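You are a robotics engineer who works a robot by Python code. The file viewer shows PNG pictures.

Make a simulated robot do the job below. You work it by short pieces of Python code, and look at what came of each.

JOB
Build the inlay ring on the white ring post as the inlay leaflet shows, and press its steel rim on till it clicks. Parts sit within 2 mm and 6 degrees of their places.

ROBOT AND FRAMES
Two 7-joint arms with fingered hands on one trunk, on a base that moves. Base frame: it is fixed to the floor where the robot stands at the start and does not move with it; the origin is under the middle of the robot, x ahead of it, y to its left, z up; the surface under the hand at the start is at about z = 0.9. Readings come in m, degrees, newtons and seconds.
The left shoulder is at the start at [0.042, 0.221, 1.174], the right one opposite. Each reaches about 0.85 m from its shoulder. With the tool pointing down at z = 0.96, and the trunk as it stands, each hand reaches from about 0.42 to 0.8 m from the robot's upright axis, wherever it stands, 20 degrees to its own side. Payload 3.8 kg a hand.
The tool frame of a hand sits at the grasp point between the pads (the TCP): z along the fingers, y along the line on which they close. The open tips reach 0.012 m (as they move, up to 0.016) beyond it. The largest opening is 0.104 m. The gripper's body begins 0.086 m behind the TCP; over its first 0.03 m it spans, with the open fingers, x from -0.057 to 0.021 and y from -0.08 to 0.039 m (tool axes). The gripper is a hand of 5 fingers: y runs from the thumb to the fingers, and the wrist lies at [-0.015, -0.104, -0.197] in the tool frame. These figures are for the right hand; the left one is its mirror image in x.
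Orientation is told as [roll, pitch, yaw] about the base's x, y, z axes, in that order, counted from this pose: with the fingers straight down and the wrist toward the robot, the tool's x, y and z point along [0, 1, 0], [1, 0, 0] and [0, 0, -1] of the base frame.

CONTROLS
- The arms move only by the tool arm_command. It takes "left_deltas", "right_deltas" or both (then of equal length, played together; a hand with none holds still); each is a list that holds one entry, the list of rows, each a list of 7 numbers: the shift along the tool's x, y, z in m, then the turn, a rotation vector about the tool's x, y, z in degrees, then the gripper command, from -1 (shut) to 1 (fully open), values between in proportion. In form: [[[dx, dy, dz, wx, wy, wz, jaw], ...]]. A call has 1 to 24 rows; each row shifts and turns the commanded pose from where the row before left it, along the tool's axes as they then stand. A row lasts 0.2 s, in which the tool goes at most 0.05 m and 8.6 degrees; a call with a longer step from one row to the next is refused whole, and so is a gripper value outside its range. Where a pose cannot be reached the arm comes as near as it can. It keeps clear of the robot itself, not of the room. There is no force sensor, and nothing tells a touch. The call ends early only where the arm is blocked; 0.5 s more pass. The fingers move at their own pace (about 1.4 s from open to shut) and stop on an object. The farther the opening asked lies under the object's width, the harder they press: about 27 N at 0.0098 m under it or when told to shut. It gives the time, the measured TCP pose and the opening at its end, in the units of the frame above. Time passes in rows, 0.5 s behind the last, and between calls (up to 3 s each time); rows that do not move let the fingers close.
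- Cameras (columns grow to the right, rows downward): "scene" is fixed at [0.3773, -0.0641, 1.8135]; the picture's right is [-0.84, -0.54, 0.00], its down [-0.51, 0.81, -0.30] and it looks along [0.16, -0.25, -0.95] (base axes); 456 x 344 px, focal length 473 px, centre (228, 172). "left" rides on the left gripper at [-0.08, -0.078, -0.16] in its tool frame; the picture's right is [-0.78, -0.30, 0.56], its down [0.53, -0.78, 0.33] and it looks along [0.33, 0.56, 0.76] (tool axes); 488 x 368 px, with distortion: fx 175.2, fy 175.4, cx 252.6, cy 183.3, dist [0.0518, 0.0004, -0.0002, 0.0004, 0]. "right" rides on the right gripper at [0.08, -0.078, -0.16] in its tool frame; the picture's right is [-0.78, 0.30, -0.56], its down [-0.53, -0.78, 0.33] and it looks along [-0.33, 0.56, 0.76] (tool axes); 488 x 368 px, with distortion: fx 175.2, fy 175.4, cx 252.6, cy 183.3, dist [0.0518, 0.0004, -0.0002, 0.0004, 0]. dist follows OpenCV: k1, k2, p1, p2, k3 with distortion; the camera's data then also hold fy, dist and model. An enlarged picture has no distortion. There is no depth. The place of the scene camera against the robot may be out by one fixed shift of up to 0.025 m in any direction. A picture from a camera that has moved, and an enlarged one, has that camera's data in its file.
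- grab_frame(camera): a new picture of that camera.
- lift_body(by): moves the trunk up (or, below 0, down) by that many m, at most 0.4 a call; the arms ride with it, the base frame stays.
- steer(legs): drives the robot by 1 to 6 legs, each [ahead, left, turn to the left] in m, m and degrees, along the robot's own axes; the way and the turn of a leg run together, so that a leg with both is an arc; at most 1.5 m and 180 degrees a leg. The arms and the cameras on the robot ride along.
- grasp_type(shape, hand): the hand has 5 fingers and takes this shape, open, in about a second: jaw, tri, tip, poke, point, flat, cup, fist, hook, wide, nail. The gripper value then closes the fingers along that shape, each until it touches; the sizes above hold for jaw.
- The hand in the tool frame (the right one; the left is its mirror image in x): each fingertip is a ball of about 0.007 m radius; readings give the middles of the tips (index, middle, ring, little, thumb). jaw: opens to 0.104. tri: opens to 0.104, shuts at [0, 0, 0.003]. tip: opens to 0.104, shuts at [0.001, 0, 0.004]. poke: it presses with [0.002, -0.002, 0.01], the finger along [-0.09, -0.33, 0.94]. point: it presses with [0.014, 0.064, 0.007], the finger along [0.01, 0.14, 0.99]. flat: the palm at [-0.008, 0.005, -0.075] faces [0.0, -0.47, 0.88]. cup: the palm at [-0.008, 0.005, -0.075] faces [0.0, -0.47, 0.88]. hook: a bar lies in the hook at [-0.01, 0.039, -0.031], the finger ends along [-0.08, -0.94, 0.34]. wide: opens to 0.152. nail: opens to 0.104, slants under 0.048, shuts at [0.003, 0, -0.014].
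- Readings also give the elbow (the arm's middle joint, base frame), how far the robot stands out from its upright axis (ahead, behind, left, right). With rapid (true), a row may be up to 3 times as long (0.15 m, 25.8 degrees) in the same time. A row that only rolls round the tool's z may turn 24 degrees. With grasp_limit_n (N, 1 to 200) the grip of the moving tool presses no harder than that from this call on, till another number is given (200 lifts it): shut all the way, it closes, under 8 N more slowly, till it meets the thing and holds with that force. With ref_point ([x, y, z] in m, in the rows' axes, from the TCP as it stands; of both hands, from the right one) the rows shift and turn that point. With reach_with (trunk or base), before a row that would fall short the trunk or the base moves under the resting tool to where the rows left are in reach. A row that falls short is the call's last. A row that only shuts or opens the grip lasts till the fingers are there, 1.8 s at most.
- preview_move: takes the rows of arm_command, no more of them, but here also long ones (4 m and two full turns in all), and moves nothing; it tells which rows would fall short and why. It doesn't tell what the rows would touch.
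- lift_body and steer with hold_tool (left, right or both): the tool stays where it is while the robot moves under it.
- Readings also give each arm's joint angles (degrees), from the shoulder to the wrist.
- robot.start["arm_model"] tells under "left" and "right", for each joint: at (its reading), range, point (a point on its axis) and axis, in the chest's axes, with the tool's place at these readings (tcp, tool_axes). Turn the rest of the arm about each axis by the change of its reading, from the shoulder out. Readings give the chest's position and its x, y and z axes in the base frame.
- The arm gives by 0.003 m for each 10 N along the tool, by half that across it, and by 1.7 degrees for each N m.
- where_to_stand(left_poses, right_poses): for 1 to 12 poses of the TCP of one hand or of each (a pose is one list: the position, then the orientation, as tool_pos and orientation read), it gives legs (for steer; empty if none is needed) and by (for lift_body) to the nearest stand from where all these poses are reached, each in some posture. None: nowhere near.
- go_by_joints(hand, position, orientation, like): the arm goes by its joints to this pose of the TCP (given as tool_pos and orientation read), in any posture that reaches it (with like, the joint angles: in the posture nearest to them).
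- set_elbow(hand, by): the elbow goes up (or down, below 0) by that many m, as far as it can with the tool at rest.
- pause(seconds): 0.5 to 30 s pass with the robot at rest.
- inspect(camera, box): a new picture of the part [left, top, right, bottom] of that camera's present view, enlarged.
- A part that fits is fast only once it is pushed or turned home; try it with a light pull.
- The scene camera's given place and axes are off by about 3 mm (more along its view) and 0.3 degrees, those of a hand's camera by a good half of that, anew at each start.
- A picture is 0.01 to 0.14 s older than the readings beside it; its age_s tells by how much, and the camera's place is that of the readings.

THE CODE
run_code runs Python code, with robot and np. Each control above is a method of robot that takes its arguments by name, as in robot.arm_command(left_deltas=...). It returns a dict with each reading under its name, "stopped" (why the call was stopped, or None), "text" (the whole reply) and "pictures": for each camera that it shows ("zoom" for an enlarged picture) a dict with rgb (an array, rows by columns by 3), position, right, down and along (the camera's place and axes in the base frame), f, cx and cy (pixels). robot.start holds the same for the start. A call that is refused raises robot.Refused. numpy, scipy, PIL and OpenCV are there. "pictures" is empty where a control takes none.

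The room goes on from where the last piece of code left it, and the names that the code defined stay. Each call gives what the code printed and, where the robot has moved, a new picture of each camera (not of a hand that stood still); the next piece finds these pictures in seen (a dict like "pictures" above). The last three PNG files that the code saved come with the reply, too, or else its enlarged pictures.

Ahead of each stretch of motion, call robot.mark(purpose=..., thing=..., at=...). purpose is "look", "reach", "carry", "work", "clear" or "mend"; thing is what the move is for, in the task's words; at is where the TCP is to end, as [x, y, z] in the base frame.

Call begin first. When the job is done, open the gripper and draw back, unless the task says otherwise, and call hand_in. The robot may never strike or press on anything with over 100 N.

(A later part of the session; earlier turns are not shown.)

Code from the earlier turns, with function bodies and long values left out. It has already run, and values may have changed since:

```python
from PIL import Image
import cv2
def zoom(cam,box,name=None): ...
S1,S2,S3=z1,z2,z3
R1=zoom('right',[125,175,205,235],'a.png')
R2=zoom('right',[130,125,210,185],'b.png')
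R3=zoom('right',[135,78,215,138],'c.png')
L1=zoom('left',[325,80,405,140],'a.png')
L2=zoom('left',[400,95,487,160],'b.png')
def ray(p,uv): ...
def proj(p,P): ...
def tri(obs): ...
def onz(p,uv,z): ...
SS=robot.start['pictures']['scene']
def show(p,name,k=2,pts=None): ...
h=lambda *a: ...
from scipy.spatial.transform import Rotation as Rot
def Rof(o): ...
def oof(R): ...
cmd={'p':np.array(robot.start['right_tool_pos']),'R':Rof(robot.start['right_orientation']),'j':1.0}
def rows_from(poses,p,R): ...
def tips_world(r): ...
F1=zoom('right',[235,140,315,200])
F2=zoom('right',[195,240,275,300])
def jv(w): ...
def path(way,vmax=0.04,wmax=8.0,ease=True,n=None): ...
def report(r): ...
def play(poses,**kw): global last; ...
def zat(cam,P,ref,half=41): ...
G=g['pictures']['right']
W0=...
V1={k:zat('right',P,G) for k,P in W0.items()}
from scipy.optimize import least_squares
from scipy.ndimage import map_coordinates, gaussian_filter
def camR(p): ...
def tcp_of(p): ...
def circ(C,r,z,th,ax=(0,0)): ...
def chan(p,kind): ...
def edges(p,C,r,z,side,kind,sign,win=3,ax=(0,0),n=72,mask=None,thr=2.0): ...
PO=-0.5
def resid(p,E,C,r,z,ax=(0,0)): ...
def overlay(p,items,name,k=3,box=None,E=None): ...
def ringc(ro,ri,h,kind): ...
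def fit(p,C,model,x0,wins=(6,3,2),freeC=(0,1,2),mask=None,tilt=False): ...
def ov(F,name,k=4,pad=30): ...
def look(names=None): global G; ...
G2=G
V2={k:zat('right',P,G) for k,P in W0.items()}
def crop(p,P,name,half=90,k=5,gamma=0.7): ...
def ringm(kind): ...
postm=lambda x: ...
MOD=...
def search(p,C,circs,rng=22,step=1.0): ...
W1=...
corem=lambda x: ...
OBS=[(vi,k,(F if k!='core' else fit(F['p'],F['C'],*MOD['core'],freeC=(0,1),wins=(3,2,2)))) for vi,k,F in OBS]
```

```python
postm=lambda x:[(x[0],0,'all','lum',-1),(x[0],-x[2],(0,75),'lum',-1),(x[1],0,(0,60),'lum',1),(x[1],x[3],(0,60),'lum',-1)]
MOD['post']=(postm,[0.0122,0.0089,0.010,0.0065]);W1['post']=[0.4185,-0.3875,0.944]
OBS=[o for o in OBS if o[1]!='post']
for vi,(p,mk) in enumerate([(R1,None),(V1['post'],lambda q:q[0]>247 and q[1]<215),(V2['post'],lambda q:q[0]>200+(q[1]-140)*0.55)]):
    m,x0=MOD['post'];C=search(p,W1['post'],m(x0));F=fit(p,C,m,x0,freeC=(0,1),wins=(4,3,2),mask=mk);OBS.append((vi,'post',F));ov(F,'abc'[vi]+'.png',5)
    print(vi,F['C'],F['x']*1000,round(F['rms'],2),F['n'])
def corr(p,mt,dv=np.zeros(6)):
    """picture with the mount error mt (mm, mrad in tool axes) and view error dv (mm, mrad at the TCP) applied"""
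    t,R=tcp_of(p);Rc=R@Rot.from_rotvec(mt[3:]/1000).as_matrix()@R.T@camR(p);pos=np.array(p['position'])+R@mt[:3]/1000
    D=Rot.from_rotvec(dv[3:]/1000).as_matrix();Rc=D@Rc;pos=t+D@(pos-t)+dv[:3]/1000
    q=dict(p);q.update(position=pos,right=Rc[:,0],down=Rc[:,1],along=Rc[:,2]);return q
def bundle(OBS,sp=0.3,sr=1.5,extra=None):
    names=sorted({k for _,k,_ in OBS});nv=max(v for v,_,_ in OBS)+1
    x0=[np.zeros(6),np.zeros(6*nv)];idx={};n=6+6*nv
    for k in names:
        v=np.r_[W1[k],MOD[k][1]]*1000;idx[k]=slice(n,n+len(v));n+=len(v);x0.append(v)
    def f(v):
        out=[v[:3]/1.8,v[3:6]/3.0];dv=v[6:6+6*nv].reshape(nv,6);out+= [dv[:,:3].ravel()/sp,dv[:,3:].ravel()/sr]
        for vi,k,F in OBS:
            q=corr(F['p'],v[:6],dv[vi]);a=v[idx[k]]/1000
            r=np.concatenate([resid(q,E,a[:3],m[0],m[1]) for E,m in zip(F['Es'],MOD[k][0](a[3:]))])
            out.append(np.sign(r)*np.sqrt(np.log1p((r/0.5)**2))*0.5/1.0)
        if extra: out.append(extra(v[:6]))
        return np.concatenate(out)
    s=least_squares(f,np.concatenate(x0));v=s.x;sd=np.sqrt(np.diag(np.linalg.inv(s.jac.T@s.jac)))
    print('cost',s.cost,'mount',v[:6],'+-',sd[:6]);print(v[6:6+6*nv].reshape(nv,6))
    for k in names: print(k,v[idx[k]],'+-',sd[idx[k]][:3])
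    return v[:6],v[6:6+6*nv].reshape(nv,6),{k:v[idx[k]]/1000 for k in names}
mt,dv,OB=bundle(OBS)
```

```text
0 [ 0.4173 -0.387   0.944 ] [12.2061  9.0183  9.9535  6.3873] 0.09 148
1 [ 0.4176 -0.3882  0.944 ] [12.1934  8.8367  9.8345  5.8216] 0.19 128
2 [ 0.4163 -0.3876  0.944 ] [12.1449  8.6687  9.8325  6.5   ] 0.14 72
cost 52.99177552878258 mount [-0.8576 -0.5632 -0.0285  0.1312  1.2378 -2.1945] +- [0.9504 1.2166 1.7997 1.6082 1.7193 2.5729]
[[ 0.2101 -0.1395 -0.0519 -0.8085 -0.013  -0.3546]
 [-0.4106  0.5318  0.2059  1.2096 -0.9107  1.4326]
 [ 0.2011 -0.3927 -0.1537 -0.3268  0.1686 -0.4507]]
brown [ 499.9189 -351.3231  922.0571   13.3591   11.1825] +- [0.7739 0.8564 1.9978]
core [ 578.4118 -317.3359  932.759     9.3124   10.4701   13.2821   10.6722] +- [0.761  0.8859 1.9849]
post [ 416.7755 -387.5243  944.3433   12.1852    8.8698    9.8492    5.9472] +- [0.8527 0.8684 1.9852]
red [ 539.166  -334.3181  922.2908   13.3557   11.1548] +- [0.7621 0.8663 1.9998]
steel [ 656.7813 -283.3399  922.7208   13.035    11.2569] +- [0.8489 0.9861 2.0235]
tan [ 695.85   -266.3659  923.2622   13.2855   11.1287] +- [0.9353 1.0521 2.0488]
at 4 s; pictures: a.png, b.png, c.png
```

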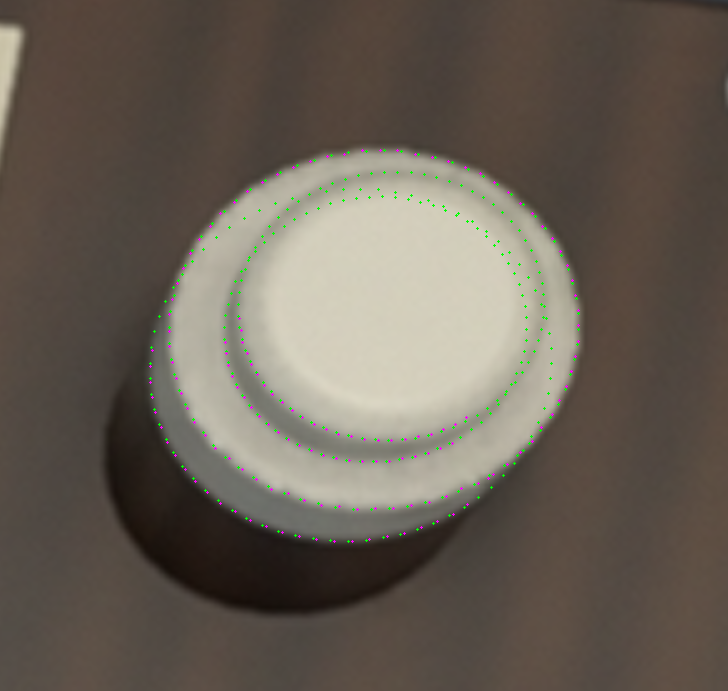

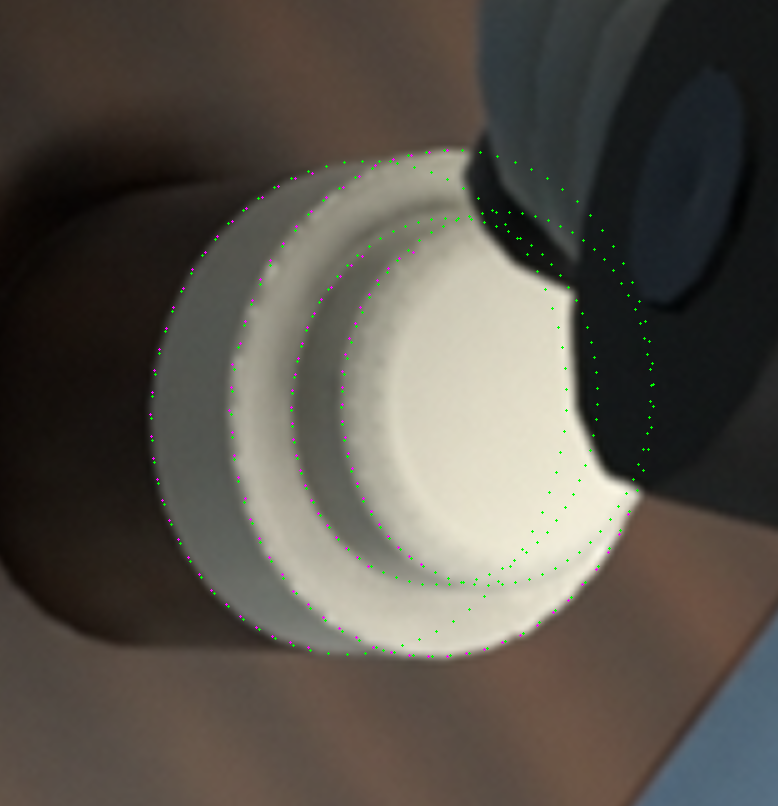

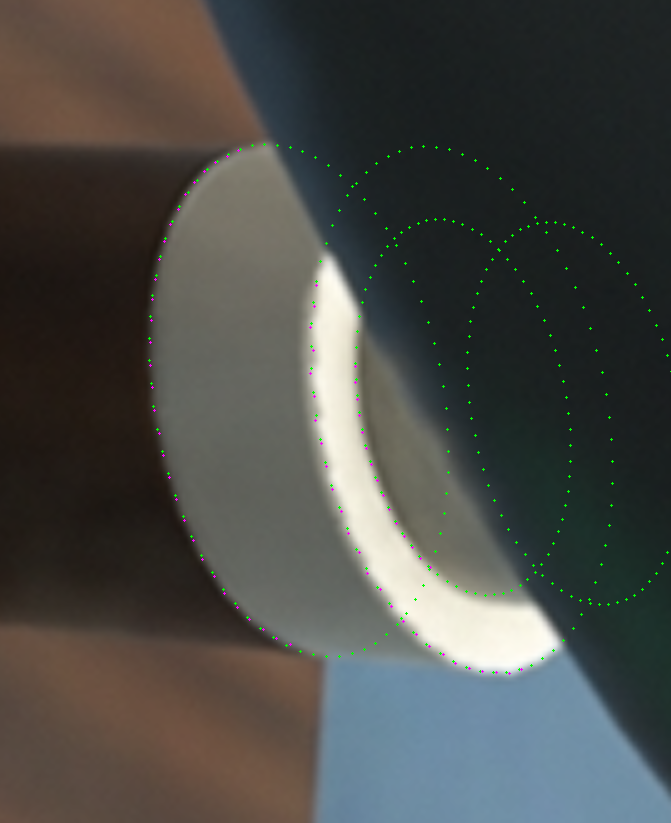

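```python
def ball_outline(p,C,r,ang):
    o=np.array(p['position']);d=C-o;L=np.linalg.norm(d);d=d/L
    e1=np.array(p['right'])-d*(np.array(p['right'])@d);e1/=np.linalg.norm(e1);e2=np.cross(d,e1)
    if e2@np.array(p['down'])<0:e2=-e2
    rr=r*L/np.sqrt(L*L-r*r);a=np.radians(ang)[:,None]
    return proj(p,C+rr*(np.cos(a)*e1+np.sin(a)*e2))
def fit_ball(p,C,arc,r=0.007,fixr=False,wins=(7,4,2)):
    ang=np.concatenate([np.arange(a,b+.1,4.) for a,b in arc]);im=gaussian_filter(p['rgb'].astype(float),(0.8,0.8,0))
    C=np.array(C,float);e1,e2=np.array(p['right']),np.array(p['down']);d=C-p['position'];d/=np.linalg.norm(d)
    e1=e1-d*(e1@d);e1/=np.linalg.norm(e1);e2=np.cross(d,e1)
    for w in wins:
        uv=ball_outline(p,C,r,ang);nr=ball_outline(p,C,r*1.01,ang)-uv;nr/=np.linalg.norm(nr,axis=1)[:,None]
        s=np.arange(-w-1,w+1.01,.25);E=[]
        for q,m in zip(uv,nr):
            xy=q+s[:,None]*m
            g=sum(np.gradient(map_coordinates(im[...,c],[xy[:,1]+PO,xy[:,0]+PO],order=3,prefilter=False))**2 for c in range(3))
            E.append(q+s[4+np.argmax(g[4:-4])]*m)
        E=np.array(E)
        f=lambda v:((ball_outline(p,C+(v[0]*e1+v[1]*e2)/1000,r+(0 if fixr else v[2]/1000),ang)-E)*nr).sum(1)
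        z=least_squares(f,np.zeros(3),loss='cauchy',f_scale=0.7);C=C+(z.x[0]*e1+z.x[1]*e2)/1000;r=r+(0 if fixr else z.x[2]/1000)
    return dict(p=p,C=C,r=r,E=E,uv=proj(p,C)[0],rms=np.median(abs(z.fun))*1.48)
def ovb(Bs,name,k=2):
    p=Bs[0]['p'];im=cv2.resize(np.ascontiguousarray((255*(p['rgb']/255)**0.7).astype(np.uint8)),None,fx=k,fy=k,interpolation=cv2.INTER_CUBIC)
    for B in Bs:
        for q in ball_outline(p,B['C'],B['r'],np.arange(0,360,5.)): cv2.circle(im,tuple(np.round((q+PO+.5)*k-.5).astype(int).tolist()),1,(0,255,0),-1)
        for q in B['E']: cv2.circle(im,tuple(np.round((q+PO+.5)*k-.5).astype(int).tolist()),1,(255,0,255),-1)
    Image.fromarray(im).save(name)
BO=[]
def addball(p,tip,arc,**kw):
    t,R=tcp_of(p);B=fit_ball(p,t+R@np.array(tip),arc,**kw);B['tip']=np.array(tip);B['tool']=R.T@(B['C']-t)
    print('tip',tip,'seen-reading mm',(B['tool']-tip)*1000,'r',round(B['r']*1000,2),'rms',round(B['rms'],2));return B
t0=robot.start['right_fingertips'];t2=last['right_fingertips']
a=[addball(F1,t0[0],[(80,250)]),addball(F1,t0[1],[(50,210)]),addball(F1,t0[2],[(60,240)])];ovb(a,'a.png')
b=[addball(F2,t0[4],[(150,250)])];ovb(b,'b.png')
c=[addball(V2['tips'],t2[0],[(45,215)]),addball(V2['tips'],t2[1],[(30,160),(200,215)]),addball(V2['tips'],t2[4],[(165,270)],r=0.008)];ovb(c,'c.png')
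BO=a+b+c
```

```text
tip [0.0062, 0.0586, 0.0037] seen-reading mm [0.7446 0.1059 0.2512] r 6.55 rms 0.32
tip [-0.0107, 0.0584, 0.004] seen-reading mm [0.8139 0.2259 0.2661] r 6.64 rms 0.32
tip [-0.0285, 0.0591, 0.0] seen-reading mm [2.0804 0.2353 1.2214] r 6.25 rms 0.38
tip [0.0008, -0.0589, 0.0028] seen-reading mm [0.5269 0.5012 0.199 ] r 6.79 rms 0.98
tip [0.0095, 0.0239, 0.0032] seen-reading mm [ 0.0409 -0.5412  0.3581] r 6.67 rms 0.38
tip [-0.0087, 0.0236, 0.0032] seen-reading mm [1.0637 0.0977 0.5233] r 6.83 rms 0.38
tip [0.0001, -0.0242, 0.0027] seen-reading mm [-4.8292 -1.096  -2.0339] r 11.88 rms 0.94
at 4 s; pictures: a.png, b.png, c.png
```

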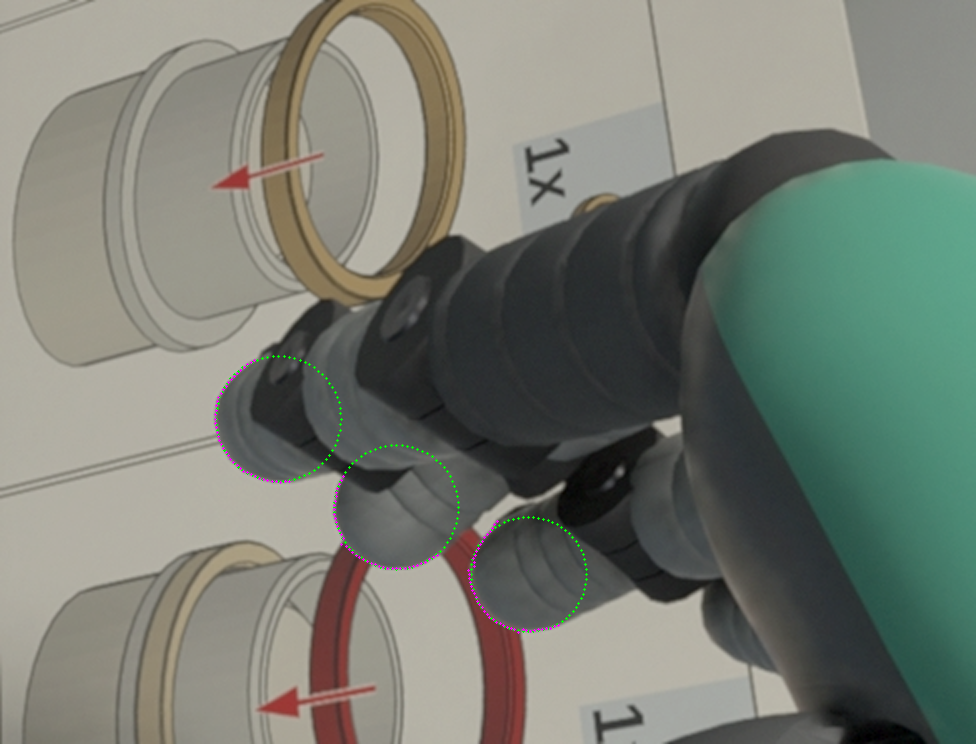

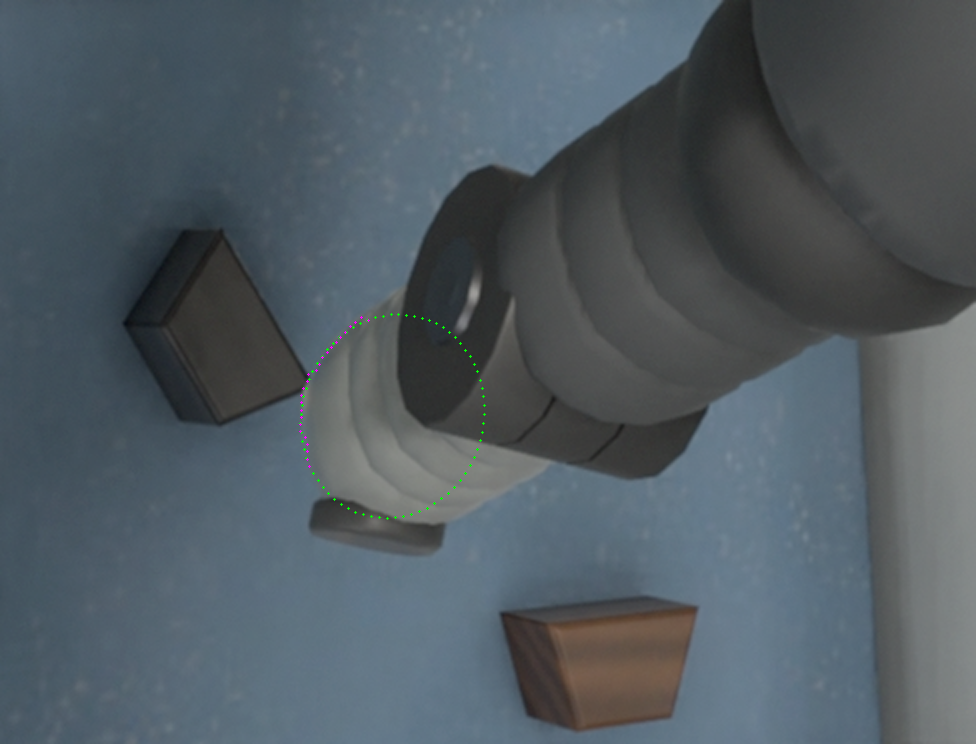

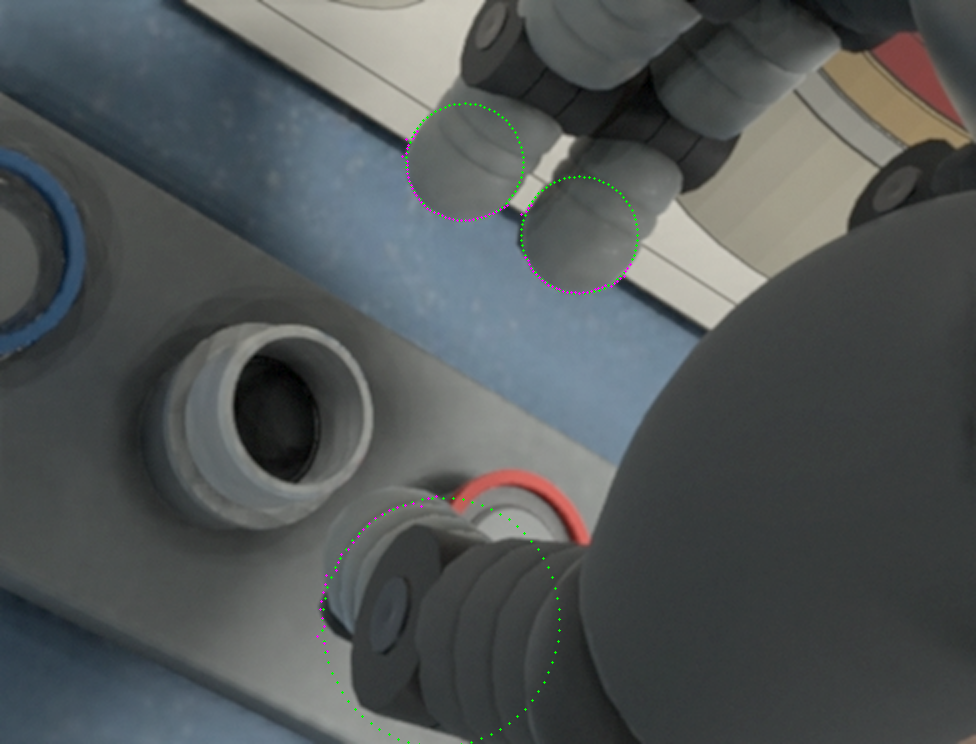

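```python
BO=[a[0],a[1],c[0],c[1]]
XO=[]
for cam,V in (('scene',{'tan':S1,'steel':S1,'core':S2,'red':S2,'brown':S2,'post':S3}),('left',{'tan':L1,'steel':L1,'core':L2,'red':L2,'brown':L2})):
    for k,p in V.items():
        m,x0=MOD[k];x0=OB[k][3:];C=search(p,OB[k][:3],m(x0),rng=30);F=fit(p,C,m,x0,freeC=(0,1),wins=(3,2,2));XO.append((cam,k,F));print(cam,k,F['C'],F['x']*1000,round(F['rms'],2))
def corrx(p,d):
    Rc=Rot.from_rotvec(d[3:]/1000).as_matrix()@camR(p);q=dict(p);q.update(position=p['position']+d[:3]/1000,right=Rc[:,0],down=Rc[:,1],along=Rc[:,2]);return q
def bundle(OBS,XO,BO,sp=0.4,sr=1.5,flat=('tan','red','brown'),extra=None):
    names=sorted({k for _,k,_ in OBS});nv=max(v for v,_,_ in OBS)+1
    x0=[np.zeros(18),np.zeros(6*nv)];idx={};n=18+6*nv
    for k in names:
        v=OB[k]*1000;idx[k]=slice(n,n+len(v));n+=len(v);x0.append(v)
    rb=lambda r,s:np.sign(r)*np.sqrt(np.log1p((r/0.5)**2))*0.5/s
    def f(v):
        out=[v[:3]/1.8,v[3:6]/3.0,v[6:9]/12,v[9:12]/5,v[12:15]/2,v[15:18]/3.5];dv=v[18:18+6*nv].reshape(nv,6);out+= [dv[:,:3].ravel()/sp,dv[:,3:].ravel()/sr]
        for vi,k,F in OBS+XO:
            q=corr(F['p'],v[:6],dv[vi]) if not isinstance(vi,str) else corrx(F['p'],v[6:12] if vi=='scene' else v[12:18]);a=v[idx[k]]/1000
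            out.append(rb(np.concatenate([resid(q,E,a[:3],m[0],m[1]) for E,m in zip(F['Es'],MOD[k][0](a[3:]))]),1.0))
        for B in BO:
            t,R=tcp_of(B['p']);q=corr(B['p'],v[:6]);out.append((proj(q,t+R@B['tip'])[0]-B['uv'])/(0.0006*B['p']['f']/0.2))
        z=np.array([v[idx[k]][2] for k in flat]);out.append((z-z.mean())/0.3)
        if extra: out.append(extra(v[:6]))
        return np.concatenate(out)
    s=least_squares(f,np.concatenate(x0));v=s.x;sd=np.sqrt(np.diag(np.linalg.inv(s.jac.T@s.jac)))
    print('cost',s.cost,'mount',v[:6],'+-',sd[:6]);print('scene',v[6:12],'left',v[12:18]);print(v[18:18+6*nv].reshape(nv,6))
    for k in names: print(k,v[idx[k]],'+-',sd[idx[k]][:3])
    return v[:6],v[18:18+6*nv].reshape(nv,6),{k:v[idx[k]]/1000 for k in names}
mt,dv,OB=bundle(OBS,XO,BO)
```

```text
scene tan [ 0.7    -0.2694  0.9233] [13.4079 11.1308] 0.11
scene steel [ 0.6608 -0.2864  0.9227] [13.0914 11.3038] 0.13
scene core [ 0.5822 -0.3203  0.9328] [ 9.3277 10.4043 13.2883 10.5109] 0.1
scene red [ 0.5429 -0.3372  0.9223] [13.3453 11.1651] 0.12
scene brown [ 0.5036 -0.3541  0.9221] [13.321  11.1755] 0.15
scene post [ 0.4204 -0.39    0.9443] [12.131   8.9114  9.9265  6.1926] 0.15
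left tan [ 0.703  -0.2699  0.9233] [13.6255 11.213 ] 0.22
left steel [ 0.6634 -0.2871  0.9227] [13.3065 11.3761] 0.18
left core [ 0.5838 -0.3216  0.9328] [ 9.4937 10.5835 13.4692 10.6135] 0.08
left red [ 0.544  -0.3388  0.9223] [13.5148 11.3466] 0.16
left brown [ 0.5041 -0.3561  0.9221] [13.501  11.3636] 0.14
cost 75.41640978603512 mount [-0.1915 -0.935  -1.6677 -0.1794  0.3743 -0.9892] +- [0.5647 0.6723 0.8145 1.4672 1.3694 1.871 ]
scene [ 0.8878  4.0069  4.2453 -0.2666  5.4506 -0.42  ] left [-1.1855  0.669  -3.3063  2.4748  2.6584 -0.1534]
[[ 0.2436 -0.1297 -0.1158 -0.3701  0.3452 -0.7141]
 [-0.5774  0.4959  0.3297  0.4982 -1.2658  1.6303]
 [ 0.3817 -0.3982 -0.0856 -0.2231  0.635  -0.4984]]
brown [ 499.8174 -351.1463  923.5005   13.3471   11.2031] +- [0.3981 0.5661 0.7372]
core [ 578.6123 -317.2152  933.799     9.3458   10.472    13.3171   10.6101] +- [0.4288 0.5766 0.7405]
post [ 416.5417 -387.2336  945.8685   12.1853    8.8926    9.8866    6.0398] +- [0.4351 0.5827 0.7198]
red [ 539.1758 -334.1747  923.5787   13.3628   11.1816] +- [0.4064 0.5674 0.7461]
steel [ 657.3374 -283.2436  923.4862   13.0943   11.2937] +- [0.5387 0.6349 0.7889]
tan [ 696.6294 -266.2553  923.8963   13.3554   11.1658] +- [0.6152 0.6745 0.8136]
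at 4 s; pictures: none, as the robot has not moved
```

```python
t,R=tcp_of(G2);t=t+dv[2,:3]/1000;R=Rot.from_rotvec(dv[2,3:]/1000).as_matrix()@R
print('core in tool',R.T@(OB['core'][:3]-t)*1000)
goal=OB['core'][:3]-cmd['R']@np.array([0.0,0.0012,0.0009])
tgt=cmd['p']+(goal-t);print(goal,tgt)
r=play(path([(tgt,cmd['R'],cmd['j'])],vmax=0.015))
```

```text
core in tool [ 1.2516  3.0026 41.6515]
[ 0.5781 -0.3161  0.9347] [ 0.5793 -0.3175  0.9342]
t 5.8 stopped None pos [0.5816, -0.3167, 0.9361] ori [0.0, 0.2, -66.5] w 0.0355
 meas-cmd mm [2.3073 0.7547 1.866 ] cmd [ 0.5793 -0.3175  0.9342]
 tips [[0.0095, 0.0239, 0.0032], [-0.0084, 0.0248, 0.0034], [-0.0247, -0.0069, -0.0554], [-0.0366, -0.008, -0.0619], [0.0004, -0.0261, 0.0034]]
 joints [64.5, 41.5, -51.7, 89.2, 27.3, -109.0, 91.9] chest [0.0019, 0.0001, 1.177] base [-0.0033, -0.0012, -0.0]
at 6 s; pictures: scene, right
```

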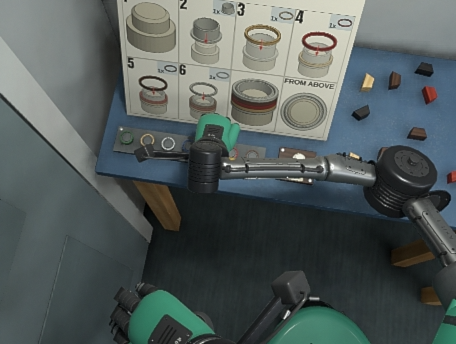

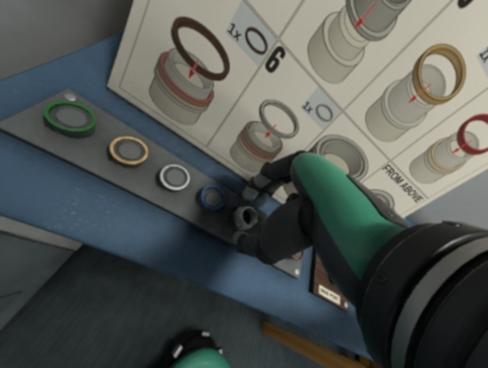

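```python
def intool(F):
    t,R=F['tR'];return R.T@(F['C']-t)*1000
def meas(p,k,C0=None,mask=None,tilt=False,rng=14,model=None,x=None,name=None,free=(0,1,2)):
    q=corr(p,mt);m=model or MOD[k][0];x=OB[k][3:] if x is None else x
    C=search(q,OB[k][:3] if C0 is None else C0,m(x),rng=rng)
    F=fit(q,C,lambda _:m(x),[],freeC=free,wins=(3,2,2),mask=mask,tilt=tilt);F['tR']=tcp_of(p)
    print(k,'world',F['C'],'tool mm',intool(F),'tilt deg',np.degrees(F['ax']),'rms',round(F['rms'],2),F['n'])
    if name: ov(F,name,4,45)
    return F
look();V3={k:zat('right',OB[k][:3],G) for k in ('core','steel','tan')}
F=meas(V3['core'],'core',name='a.png');show(V3['core'],'b.png')
for k in ('steel','tan'): meas(V3[k],k)
```

```text
settled [ 0.5793 -0.3176  0.9343] [  0.144    0.1533 -66.5567] minus cmd [-0.0029 -0.1392  0.0908]
core world [ 0.5788 -0.3177  0.9346] tool mm [-0.5342 -0.0682 -0.2312] tilt deg [0. 0.] rms 0.25 126
steel world [ 0.6573 -0.2838  0.9244] tool mm [84.9847  0.0913 10.1783] tilt deg [0. 0.] rms 0.46 103
tan world [ 0.6966 -0.267   0.9245] tool mm [127.7165   0.2377  10.1561] tilt deg [0. 0.] rms 0.15 103
at 6 s; pictures: a.png, b.png
```

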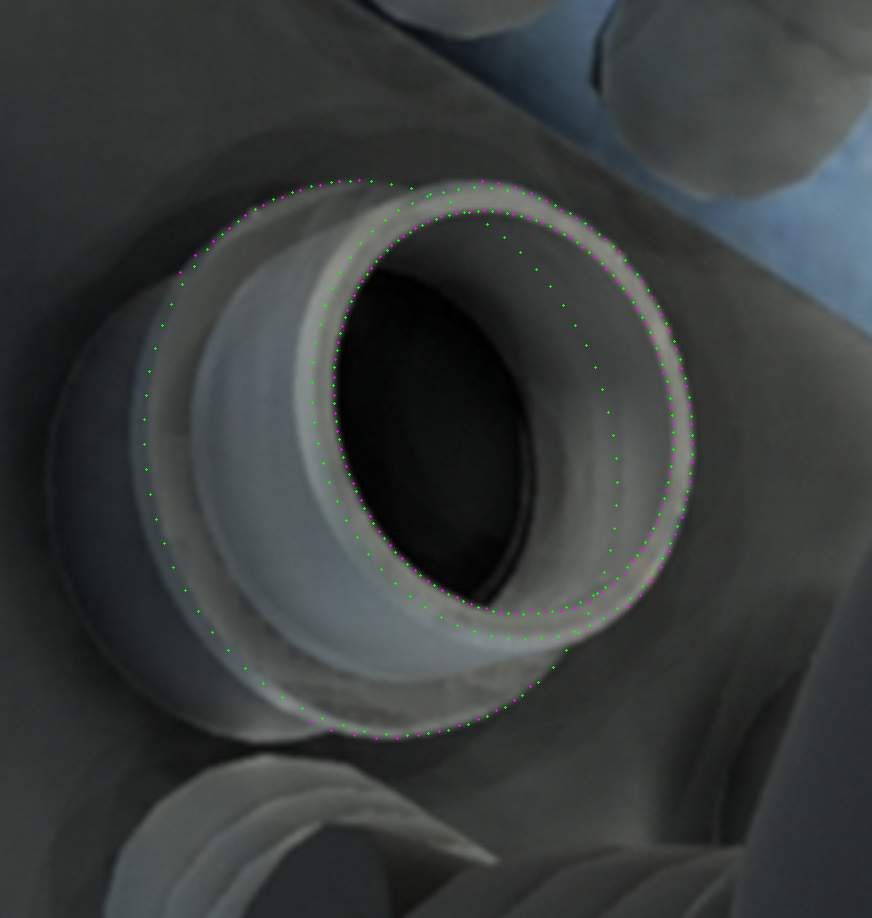

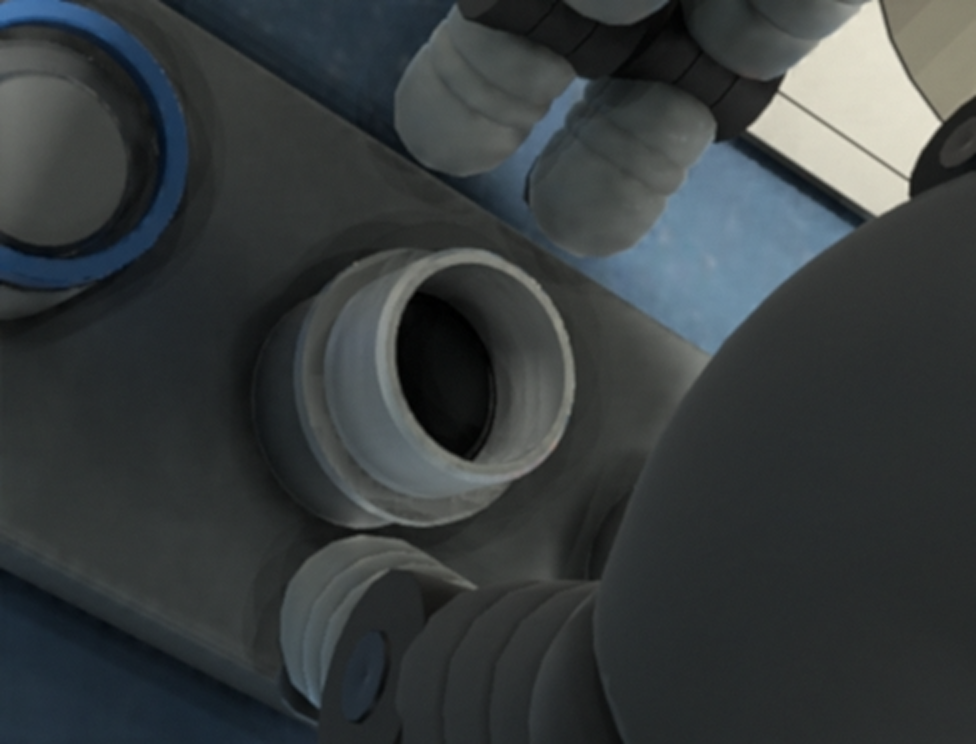

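```python
OBS+= [(3,k,fit(V3[k],OB[k][:3],MOD[k][0],OB[k][3:],freeC=(0,1),wins=(5,3,2))) for k in ('core','steel','tan')]
tgt=cmd['p']+cmd['R']@np.array([-0.0005,-0.0014,-0.0005])
r=play([(tgt,cmd['R'],cmd['j']),(tgt,cmd['R'],jv(0.030)),(tgt,cmd['R'],-1)],grasp_limit_n=6)
```

```text
t 7.9 stopped None pos [0.5796, -0.3149, 0.9367] ori [0.1, 0.2, -66.5] w 0.0173
 meas-cmd mm [1.3203 1.4667 1.966 ] cmd [ 0.5783 -0.3164  0.9347]
 tips [[0.0077, 0.0141, 0.0037], [-0.0093, 0.0161, 0.0035], [-0.0252, -0.0067, -0.0587], [-0.0363, -0.0073, -0.0655], [0.0002, -0.0162, 0.0026]]
 joints [64.5, 41.5, -51.7, 89.5, 27.3, -109.3, 92.0] chest [0.002, 0.0001, 1.177] base [-0.0033, -0.0012, -0.0]
at 8 s; pictures: scene, right
```

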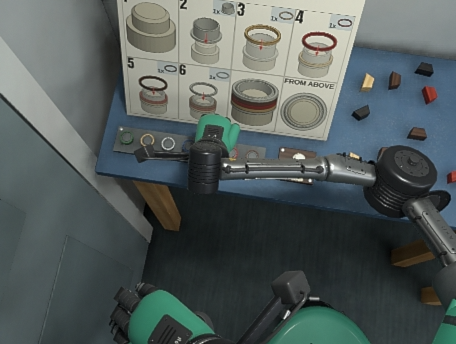

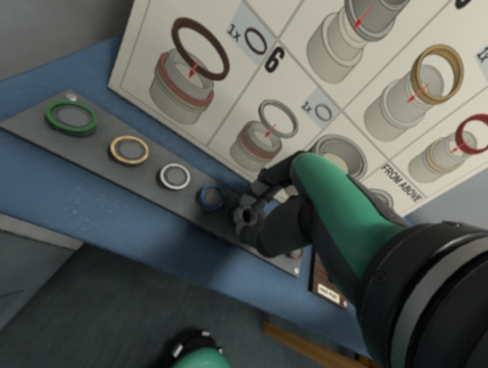

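```python
look();V4=zat('right',OB['core'][:3],G)
F=meas(V4,'core',name='a.png');show(V4,'b.png')
tp=last['right_fingertips']
c4=[addball(V4,tp[0],[(110,215)],r=0.0067,fixr=True),addball(V4,tp[1],[(0,40),(170,215)],r=0.0067,fixr=True)];ovb(c4,'c.png')
```

```text
settled [ 0.578  -0.3154  0.9343] [  0.155    0.2915 -66.5226] minus cmd [-0.2538  1.0141 -0.4125]
core world [ 0.5777 -0.3159  0.9335] tool mm [-0.5271  0.4045  0.7995] tilt deg [0. 0.] rms 0.33 95
tip [0.0077, 0.0141, 0.0037] seen-reading mm [ 1.4749 -0.0355  0.6801] r 6.7 rms 0.37
tip [-0.0093, 0.0161, 0.0035] seen-reading mm [1.4261 0.8752 0.2802] r 6.7 rms 0.88
at 8 s; pictures: a.png, b.png, c.png
```

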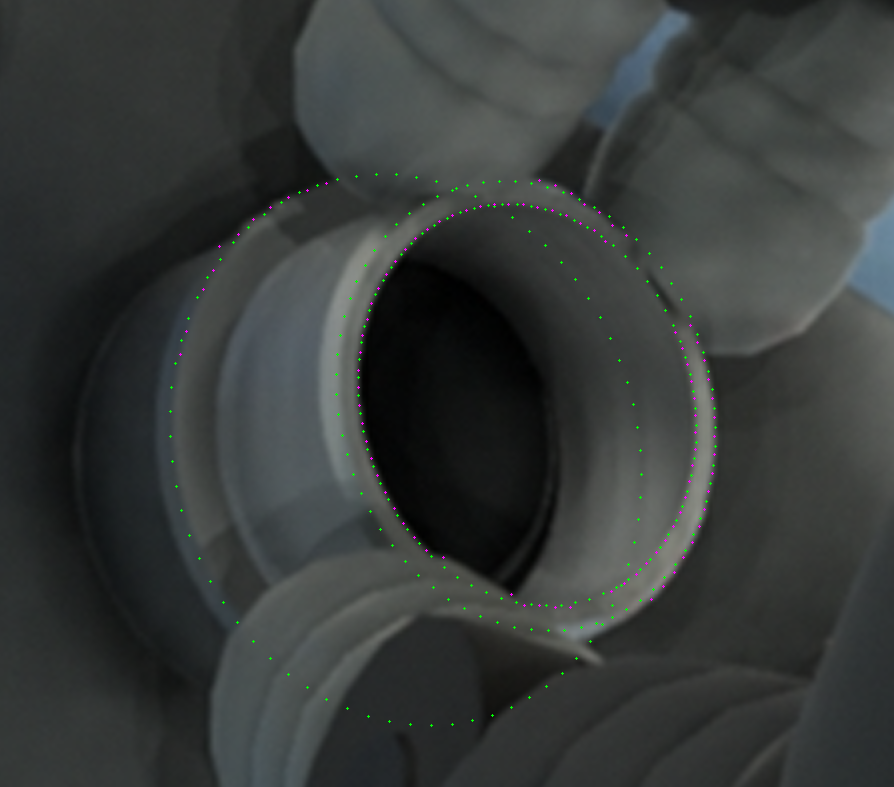

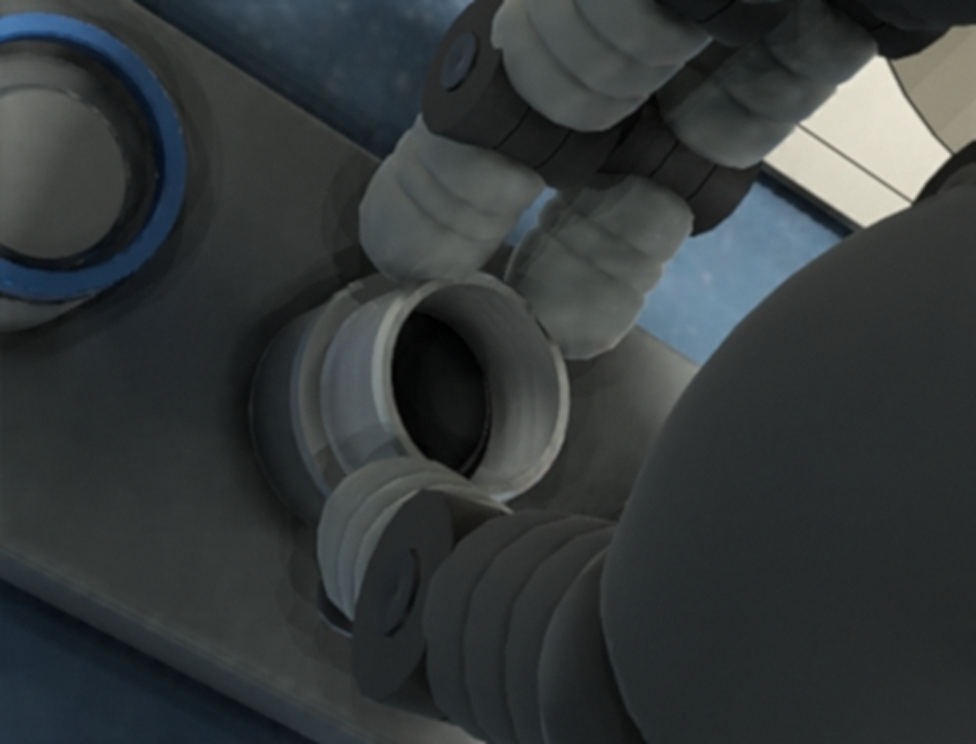

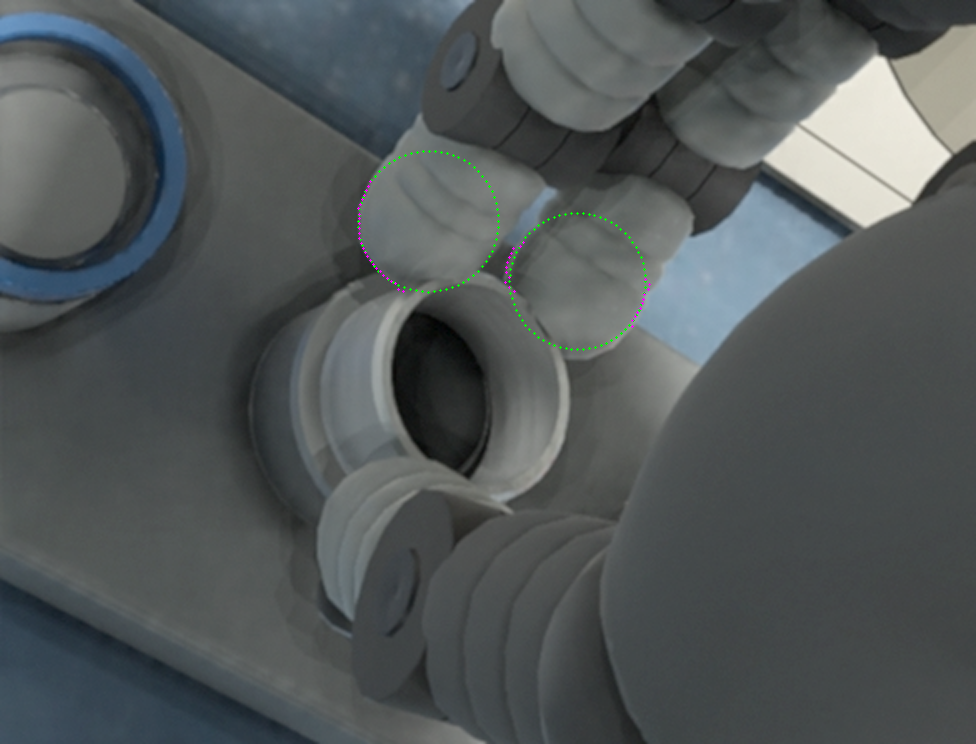

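```python
V4s={k:zat('right',OB[k][:3],G) for k in ('steel','tan')}
for k in V4s: meas(V4s[k],k)
print(OB['steel'][:3],OB['tan'][:3])
crop(V4,OB['core'][:3]+[0,0,0.002],'a.png',95,5,0.8)
# outline of the reading's balls and of the sleeve
q=corr(V4,mt);t,R=tcp_of(V4)
for B in c4:
    o,d=ray(q,B['uv']);
    for dz in (0,1,2,3,4,5):
        P=o+d*((F['C'][2]-dz/1000-o[2])/d[2]);print('ball',dz,'mm under top: dist to axis',round(1000*np.linalg.norm((P-F['C'])[:2]),2),R.T@(P-t)*1000)
```

```text
steel world [ 0.6568 -0.2827  0.9231] tool mm [85.2021  1.4528 11.4399] tilt deg [0. 0.] rms 0.47 103
tan world [ 0.696  -0.2657  0.9233] tool mm [127.9814   1.5762  11.3502] tilt deg [0. 0.] rms 0.17 103
[ 0.6573 -0.2832  0.9235] [ 0.6966 -0.2663  0.9239]
ball 0 mm under top: dist to axis 15.77 [10.0078 12.1414  0.7682]
ball 1 mm under top: dist to axis 15.91 [ 9.5741 12.7039  1.7642]
ball 2 mm under top: dist to axis 16.09 [ 9.1403 13.2664  2.7602]
ball 3 mm under top: dist to axis 16.29 [ 8.7065 13.829   3.7562]
ball 4 mm under top: dist to axis 16.51 [ 8.2727 14.3915  4.7522]
ball 5 mm under top: dist to axis 16.77 [ 7.8389 14.9541  5.7481]
ball 0 mm under top: dist to axis 16.33 [-7.1198 15.3419  0.7056]
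ball 1 mm under top: dist to axis 17.07 [-7.6589 15.9241  1.7012]
ball 2 mm under top: dist to axis 17.82 [-8.1979 16.5063  2.6968]
ball 3 mm under top: dist to axis 18.58 [-8.7369 17.0885  3.6924]
ball 4 mm under top: dist to axis 19.33 [-9.2759 17.6707  4.688 ]
ball 5 mm under top: dist to axis 20.09 [-9.815  18.2529  5.6836]
at 8 s; pictures: a.png
```

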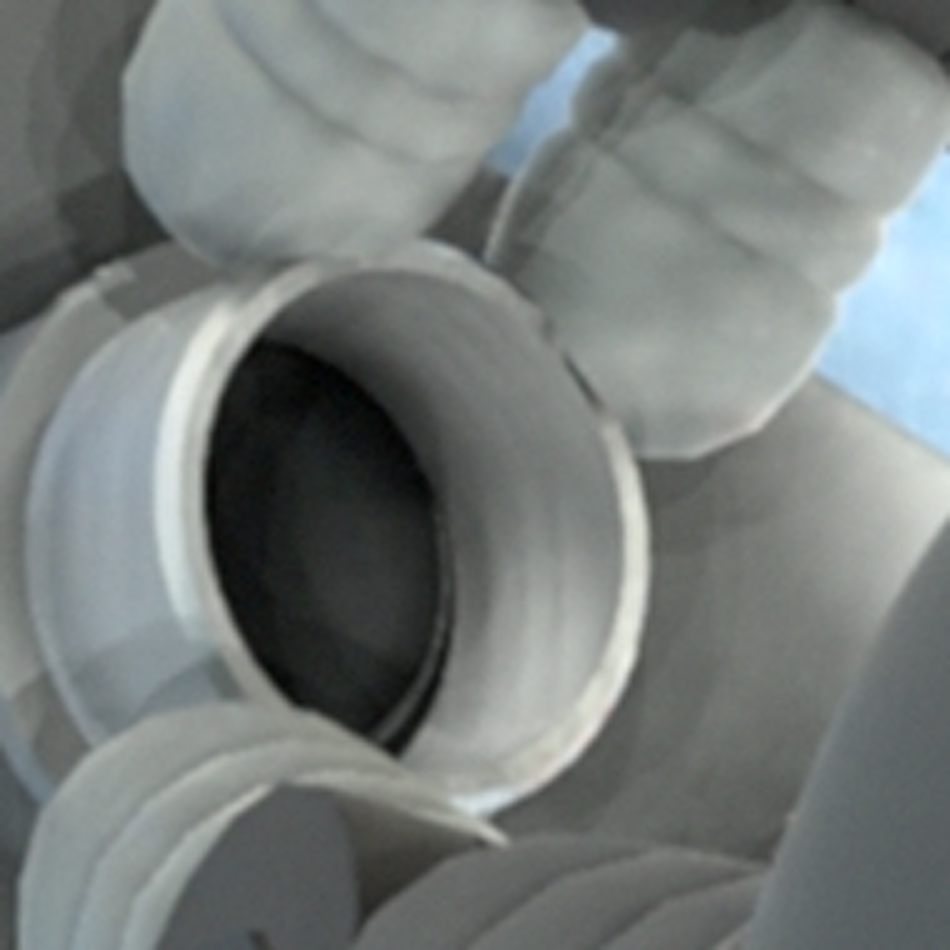

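```python
PY=-20.
post=OB['post'][:3].copy()
robot.mark(purpose='carry',thing='steel core',at=[float(post[0]),float(post[1]),0.958])
p0=cmd['p'].copy()
hov=post+[0,0,0.046]-Rof([0,0,PY])@np.array([-0.0005,0.0005,0])
ps=[(p0+[0,0,0.003],cmd['R'],-1),(p0+[0,0,0.010],cmd['R'],-1),(p0+[0,0,0.022],cmd['R'],-1)]
sv=dict(cmd);cmd['p']=ps[-1][0]
ps+=path([(p0+[-0.03,-0.013,0.052],[0,0,-58],-1),(hov,[0,0,PY],-1)],vmax=0.03,wmax=7);cmd.update(sv)
r=play(ps)
```

```text
t 10.7 stopped None pos [0.4167, -0.3864, 0.9947] ori [0.0, 0.1, -20.0] w 0.0157
 meas-cmd mm [0.4571 0.1928 2.8315] cmd [ 0.4162 -0.3866  0.9919]
 tips [[0.0078, 0.0125, 0.0036], [-0.0096, 0.0152, 0.004], [-0.0258, -0.004, -0.0649], [-0.0367, -0.0049, -0.0705], [0.0002, -0.0162, 0.0026]]
 joints [48.8, 105.1, -43.0, 132.1, 66.3, -61.8, 61.5] chest [0.002, 0.0001, 1.1768] base [-0.0033, -0.0012, -0.0]
at 11 s; pictures: scene, right
```

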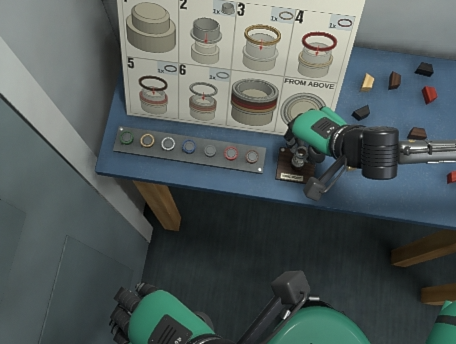

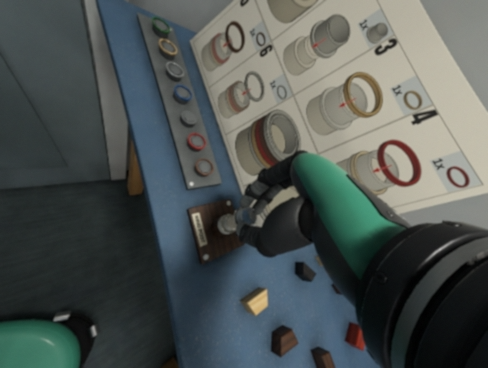

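```python
look();t,R=tcp_of(G);V5=zat('right',t+[0,0,-0.02],G)
show(V5,'a.png')
S5=zat('scene',post+[0.004,-0.003,0.02],SS,38);show(S5,'b.png')
```

```text
settled [ 0.4179 -0.3878  0.9937] [ -0.175    0.285  -20.1024] minus cmd [ 1.671  -1.2427  1.8273]
at 11 s; pictures: a.png, b.png
```

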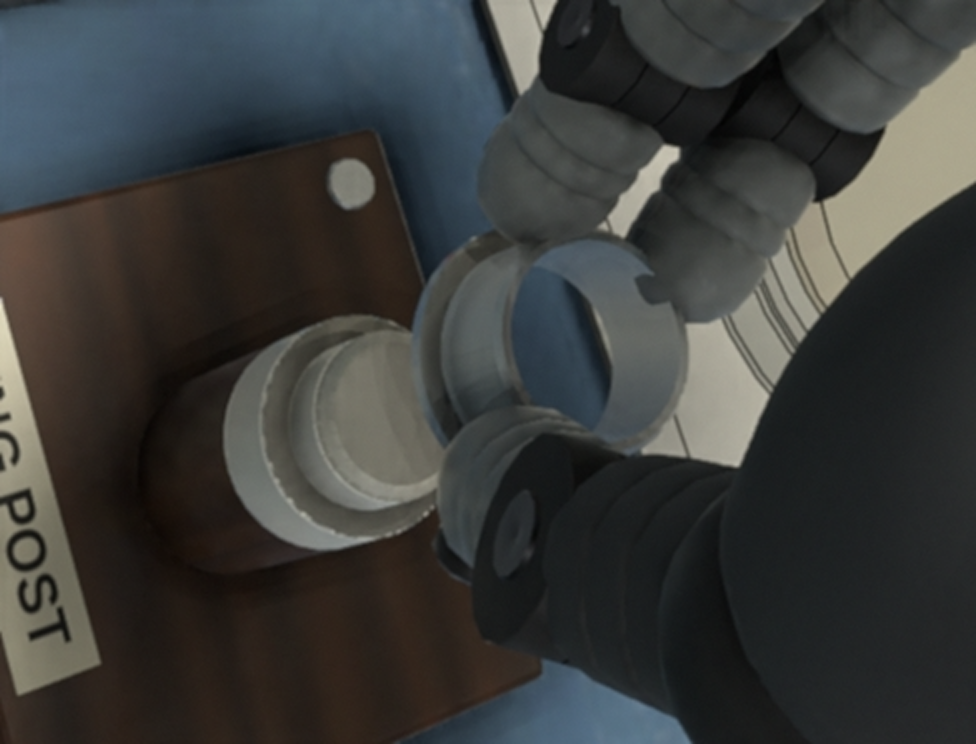

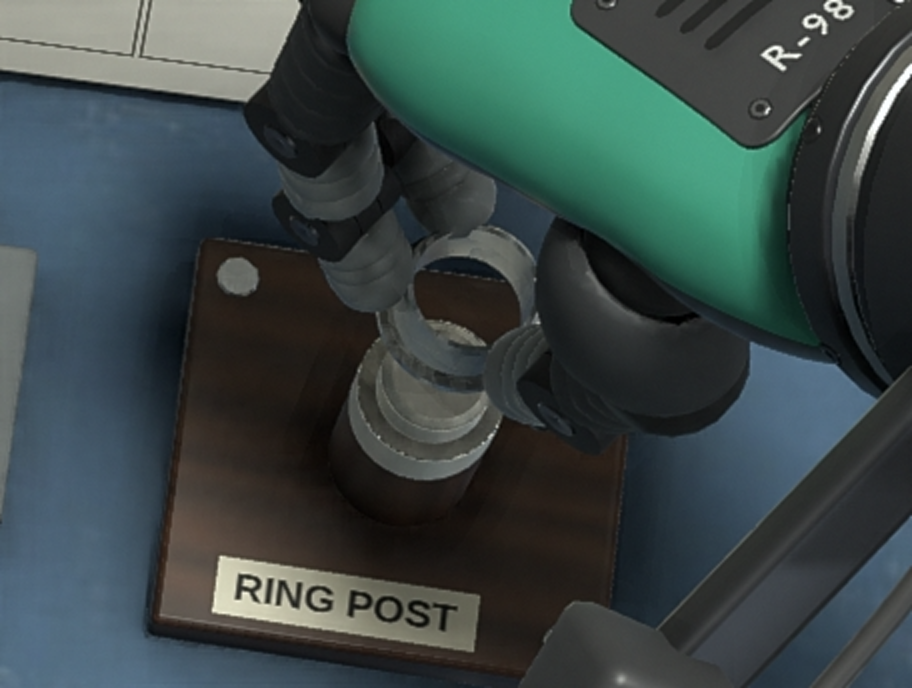

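```python
def edges(p,C,r,z,side,kind,sign,win=3,ax=(0,0),n=90,mask=None,thr=1.2):
    key=(id(p['rgb']),kind)
    if key not in _cc: _cc[key]=(p['rgb'],[gaussian_filter(np.log(p['rgb'][...,c].astype(float)+25)*80,0.7) for c in range(3)] if kind=='rgb' else [chan(p,kind)])
    ims=_cc[key][1];im=ims[0];v=np.array(p['position'])-C;az=np.arctan2(v[1],v[0])
    th=np.arange(n)*2*np.pi/n;rel=(np.degrees(th)+180)%360-180
    k={'near':abs(rel)<80,'far':abs(rel)>100,'all':rel>-999}[side] if isinstance(side,str) else (abs(rel)>=side[0])&(abs(rel)<=side[1])
    th=th[k]+az
    uv=proj(p,circ(C,r,z,th,ax));tg=proj(p,circ(C,r,z,th+1e-3,ax))-uv;nr=np.stack([tg[:,1],-tg[:,0]],1);nr/=np.linalg.norm(nr,axis=1)[:,None]
    c0=proj(p,circ(C,0,z,th[:1],ax))[0];nr*=np.sign(((uv-c0)*nr).sum(1))[:,None]
    s=np.arange(-win-1,win+1.01,0.25);out=[]
    for a,q,m in zip(th,uv,nr):
        xy=q+s[:,None]*m
        if xy.min()<1 or xy[:,0].max()>im.shape[1]-2 or xy[:,1].max()>im.shape[0]-2: continue
        if mask is not None and mask(q): continue
        tt=np.array([-m[1],m[0]])
        gs=[np.gradient(sum(map_coordinates(I,[xy[:,1]+PO+e*tt[1],xy[:,0]+PO+e*tt[0]],order=3,prefilter=False) for e in(-1,0,1))/3,0.25) for I in ims]
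        gr=np.sqrt(sum(g*g for g in gs)/3) if kind=='rgb' else (gs[0]*sign if sign else abs(gs[0]))
        i=4+np.argmax(gr[4:-4])
        if gr[i]<thr or gr[i]<gr[i-1] or gr[i]<gr[i+1]: continue
        d=s[i]+0.25*0.5*(gr[i-1]-gr[i+1])/(gr[i-1]-2*gr[i]+gr[i+1]-1e-9)
        out.append((a,*(q+d*m),*m))
    return np.array(out).reshape(-1,5)
_cc={}
def polymask(*polys,k=2):
    ps=[np.array(x,np.float32)/k for x in polys]
    return lambda q:any(cv2.pointPolygonTest(x,(float(q[0]),float(q[1])),False)>=0 for x in ps)
def fitm(views,C,model,x0=(),wins=(4,3,2,1.5),tilt=True,ax=(0,0),freeC=(0,1,2)):
    """views: list of (picture, mask)"""
    C=np.array(C,float);x=np.array(x0,float);ax=np.array(ax,float);fc=list(freeC);nf=len(fc)
    def un(v):
        c=C.copy();c[fc]=v[:nf]/1000
        return c,v[nf:nf+len(x)]/1000,(v[-2:]/100 if tilt else ax)
    for w in wins:
        Es=[[edges(p,C,r,z,s,kd,sg,w,ax,mask=mk) for r,z,s,kd,sg in model(x)] for p,mk in views]
        def f(v):
            c,xx,a=un(v);return np.concatenate([resid(p,E,c,m[0],m[1],a) for (p,_),EE in zip(views,Es) for E,m in zip(EE,model(xx))])
        s=least_squares(f,np.r_[C[fc]*1000,x*1000,ax*100 if tilt else []],loss='cauchy',f_scale=0.4)
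        C,x,ax=un(s.x)
    rms=float(np.median(abs(s.fun))*1.48)
    print('C',C*1000,'x',x*1000,'tilt',np.degrees(ax),'rms',round(rms,2),len(s.fun))
    return [dict(C=C,x=x,ax=ax,Es=EE,circ=model(x),p=p) for (p,_),EE in zip(views,Es)]
def bright(p,g=0.6):
    q=dict(p);a=p['rgb'].astype(float);q['rgb']=((a/np.percentile(a,99.5)).clip(0,1)**g*255).astype(np.uint8);return q
_ov=ov
def ov(F,name,k=4,pad=30): _ov(dict(F,p=bright(F['p'])),name,k,pad)
SC=np.array([0.8878,4.0069,4.2453,-0.2666,5.4506,-0.42])
crop(V5,t+[0,0,-0.005],'a.png',90,5,0.8);crop(corrx(S5,SC),t+[0,0,-0.015],'b.png',75,6,0.8)
```

```text
at 11 s; pictures: a.png, b.png
```

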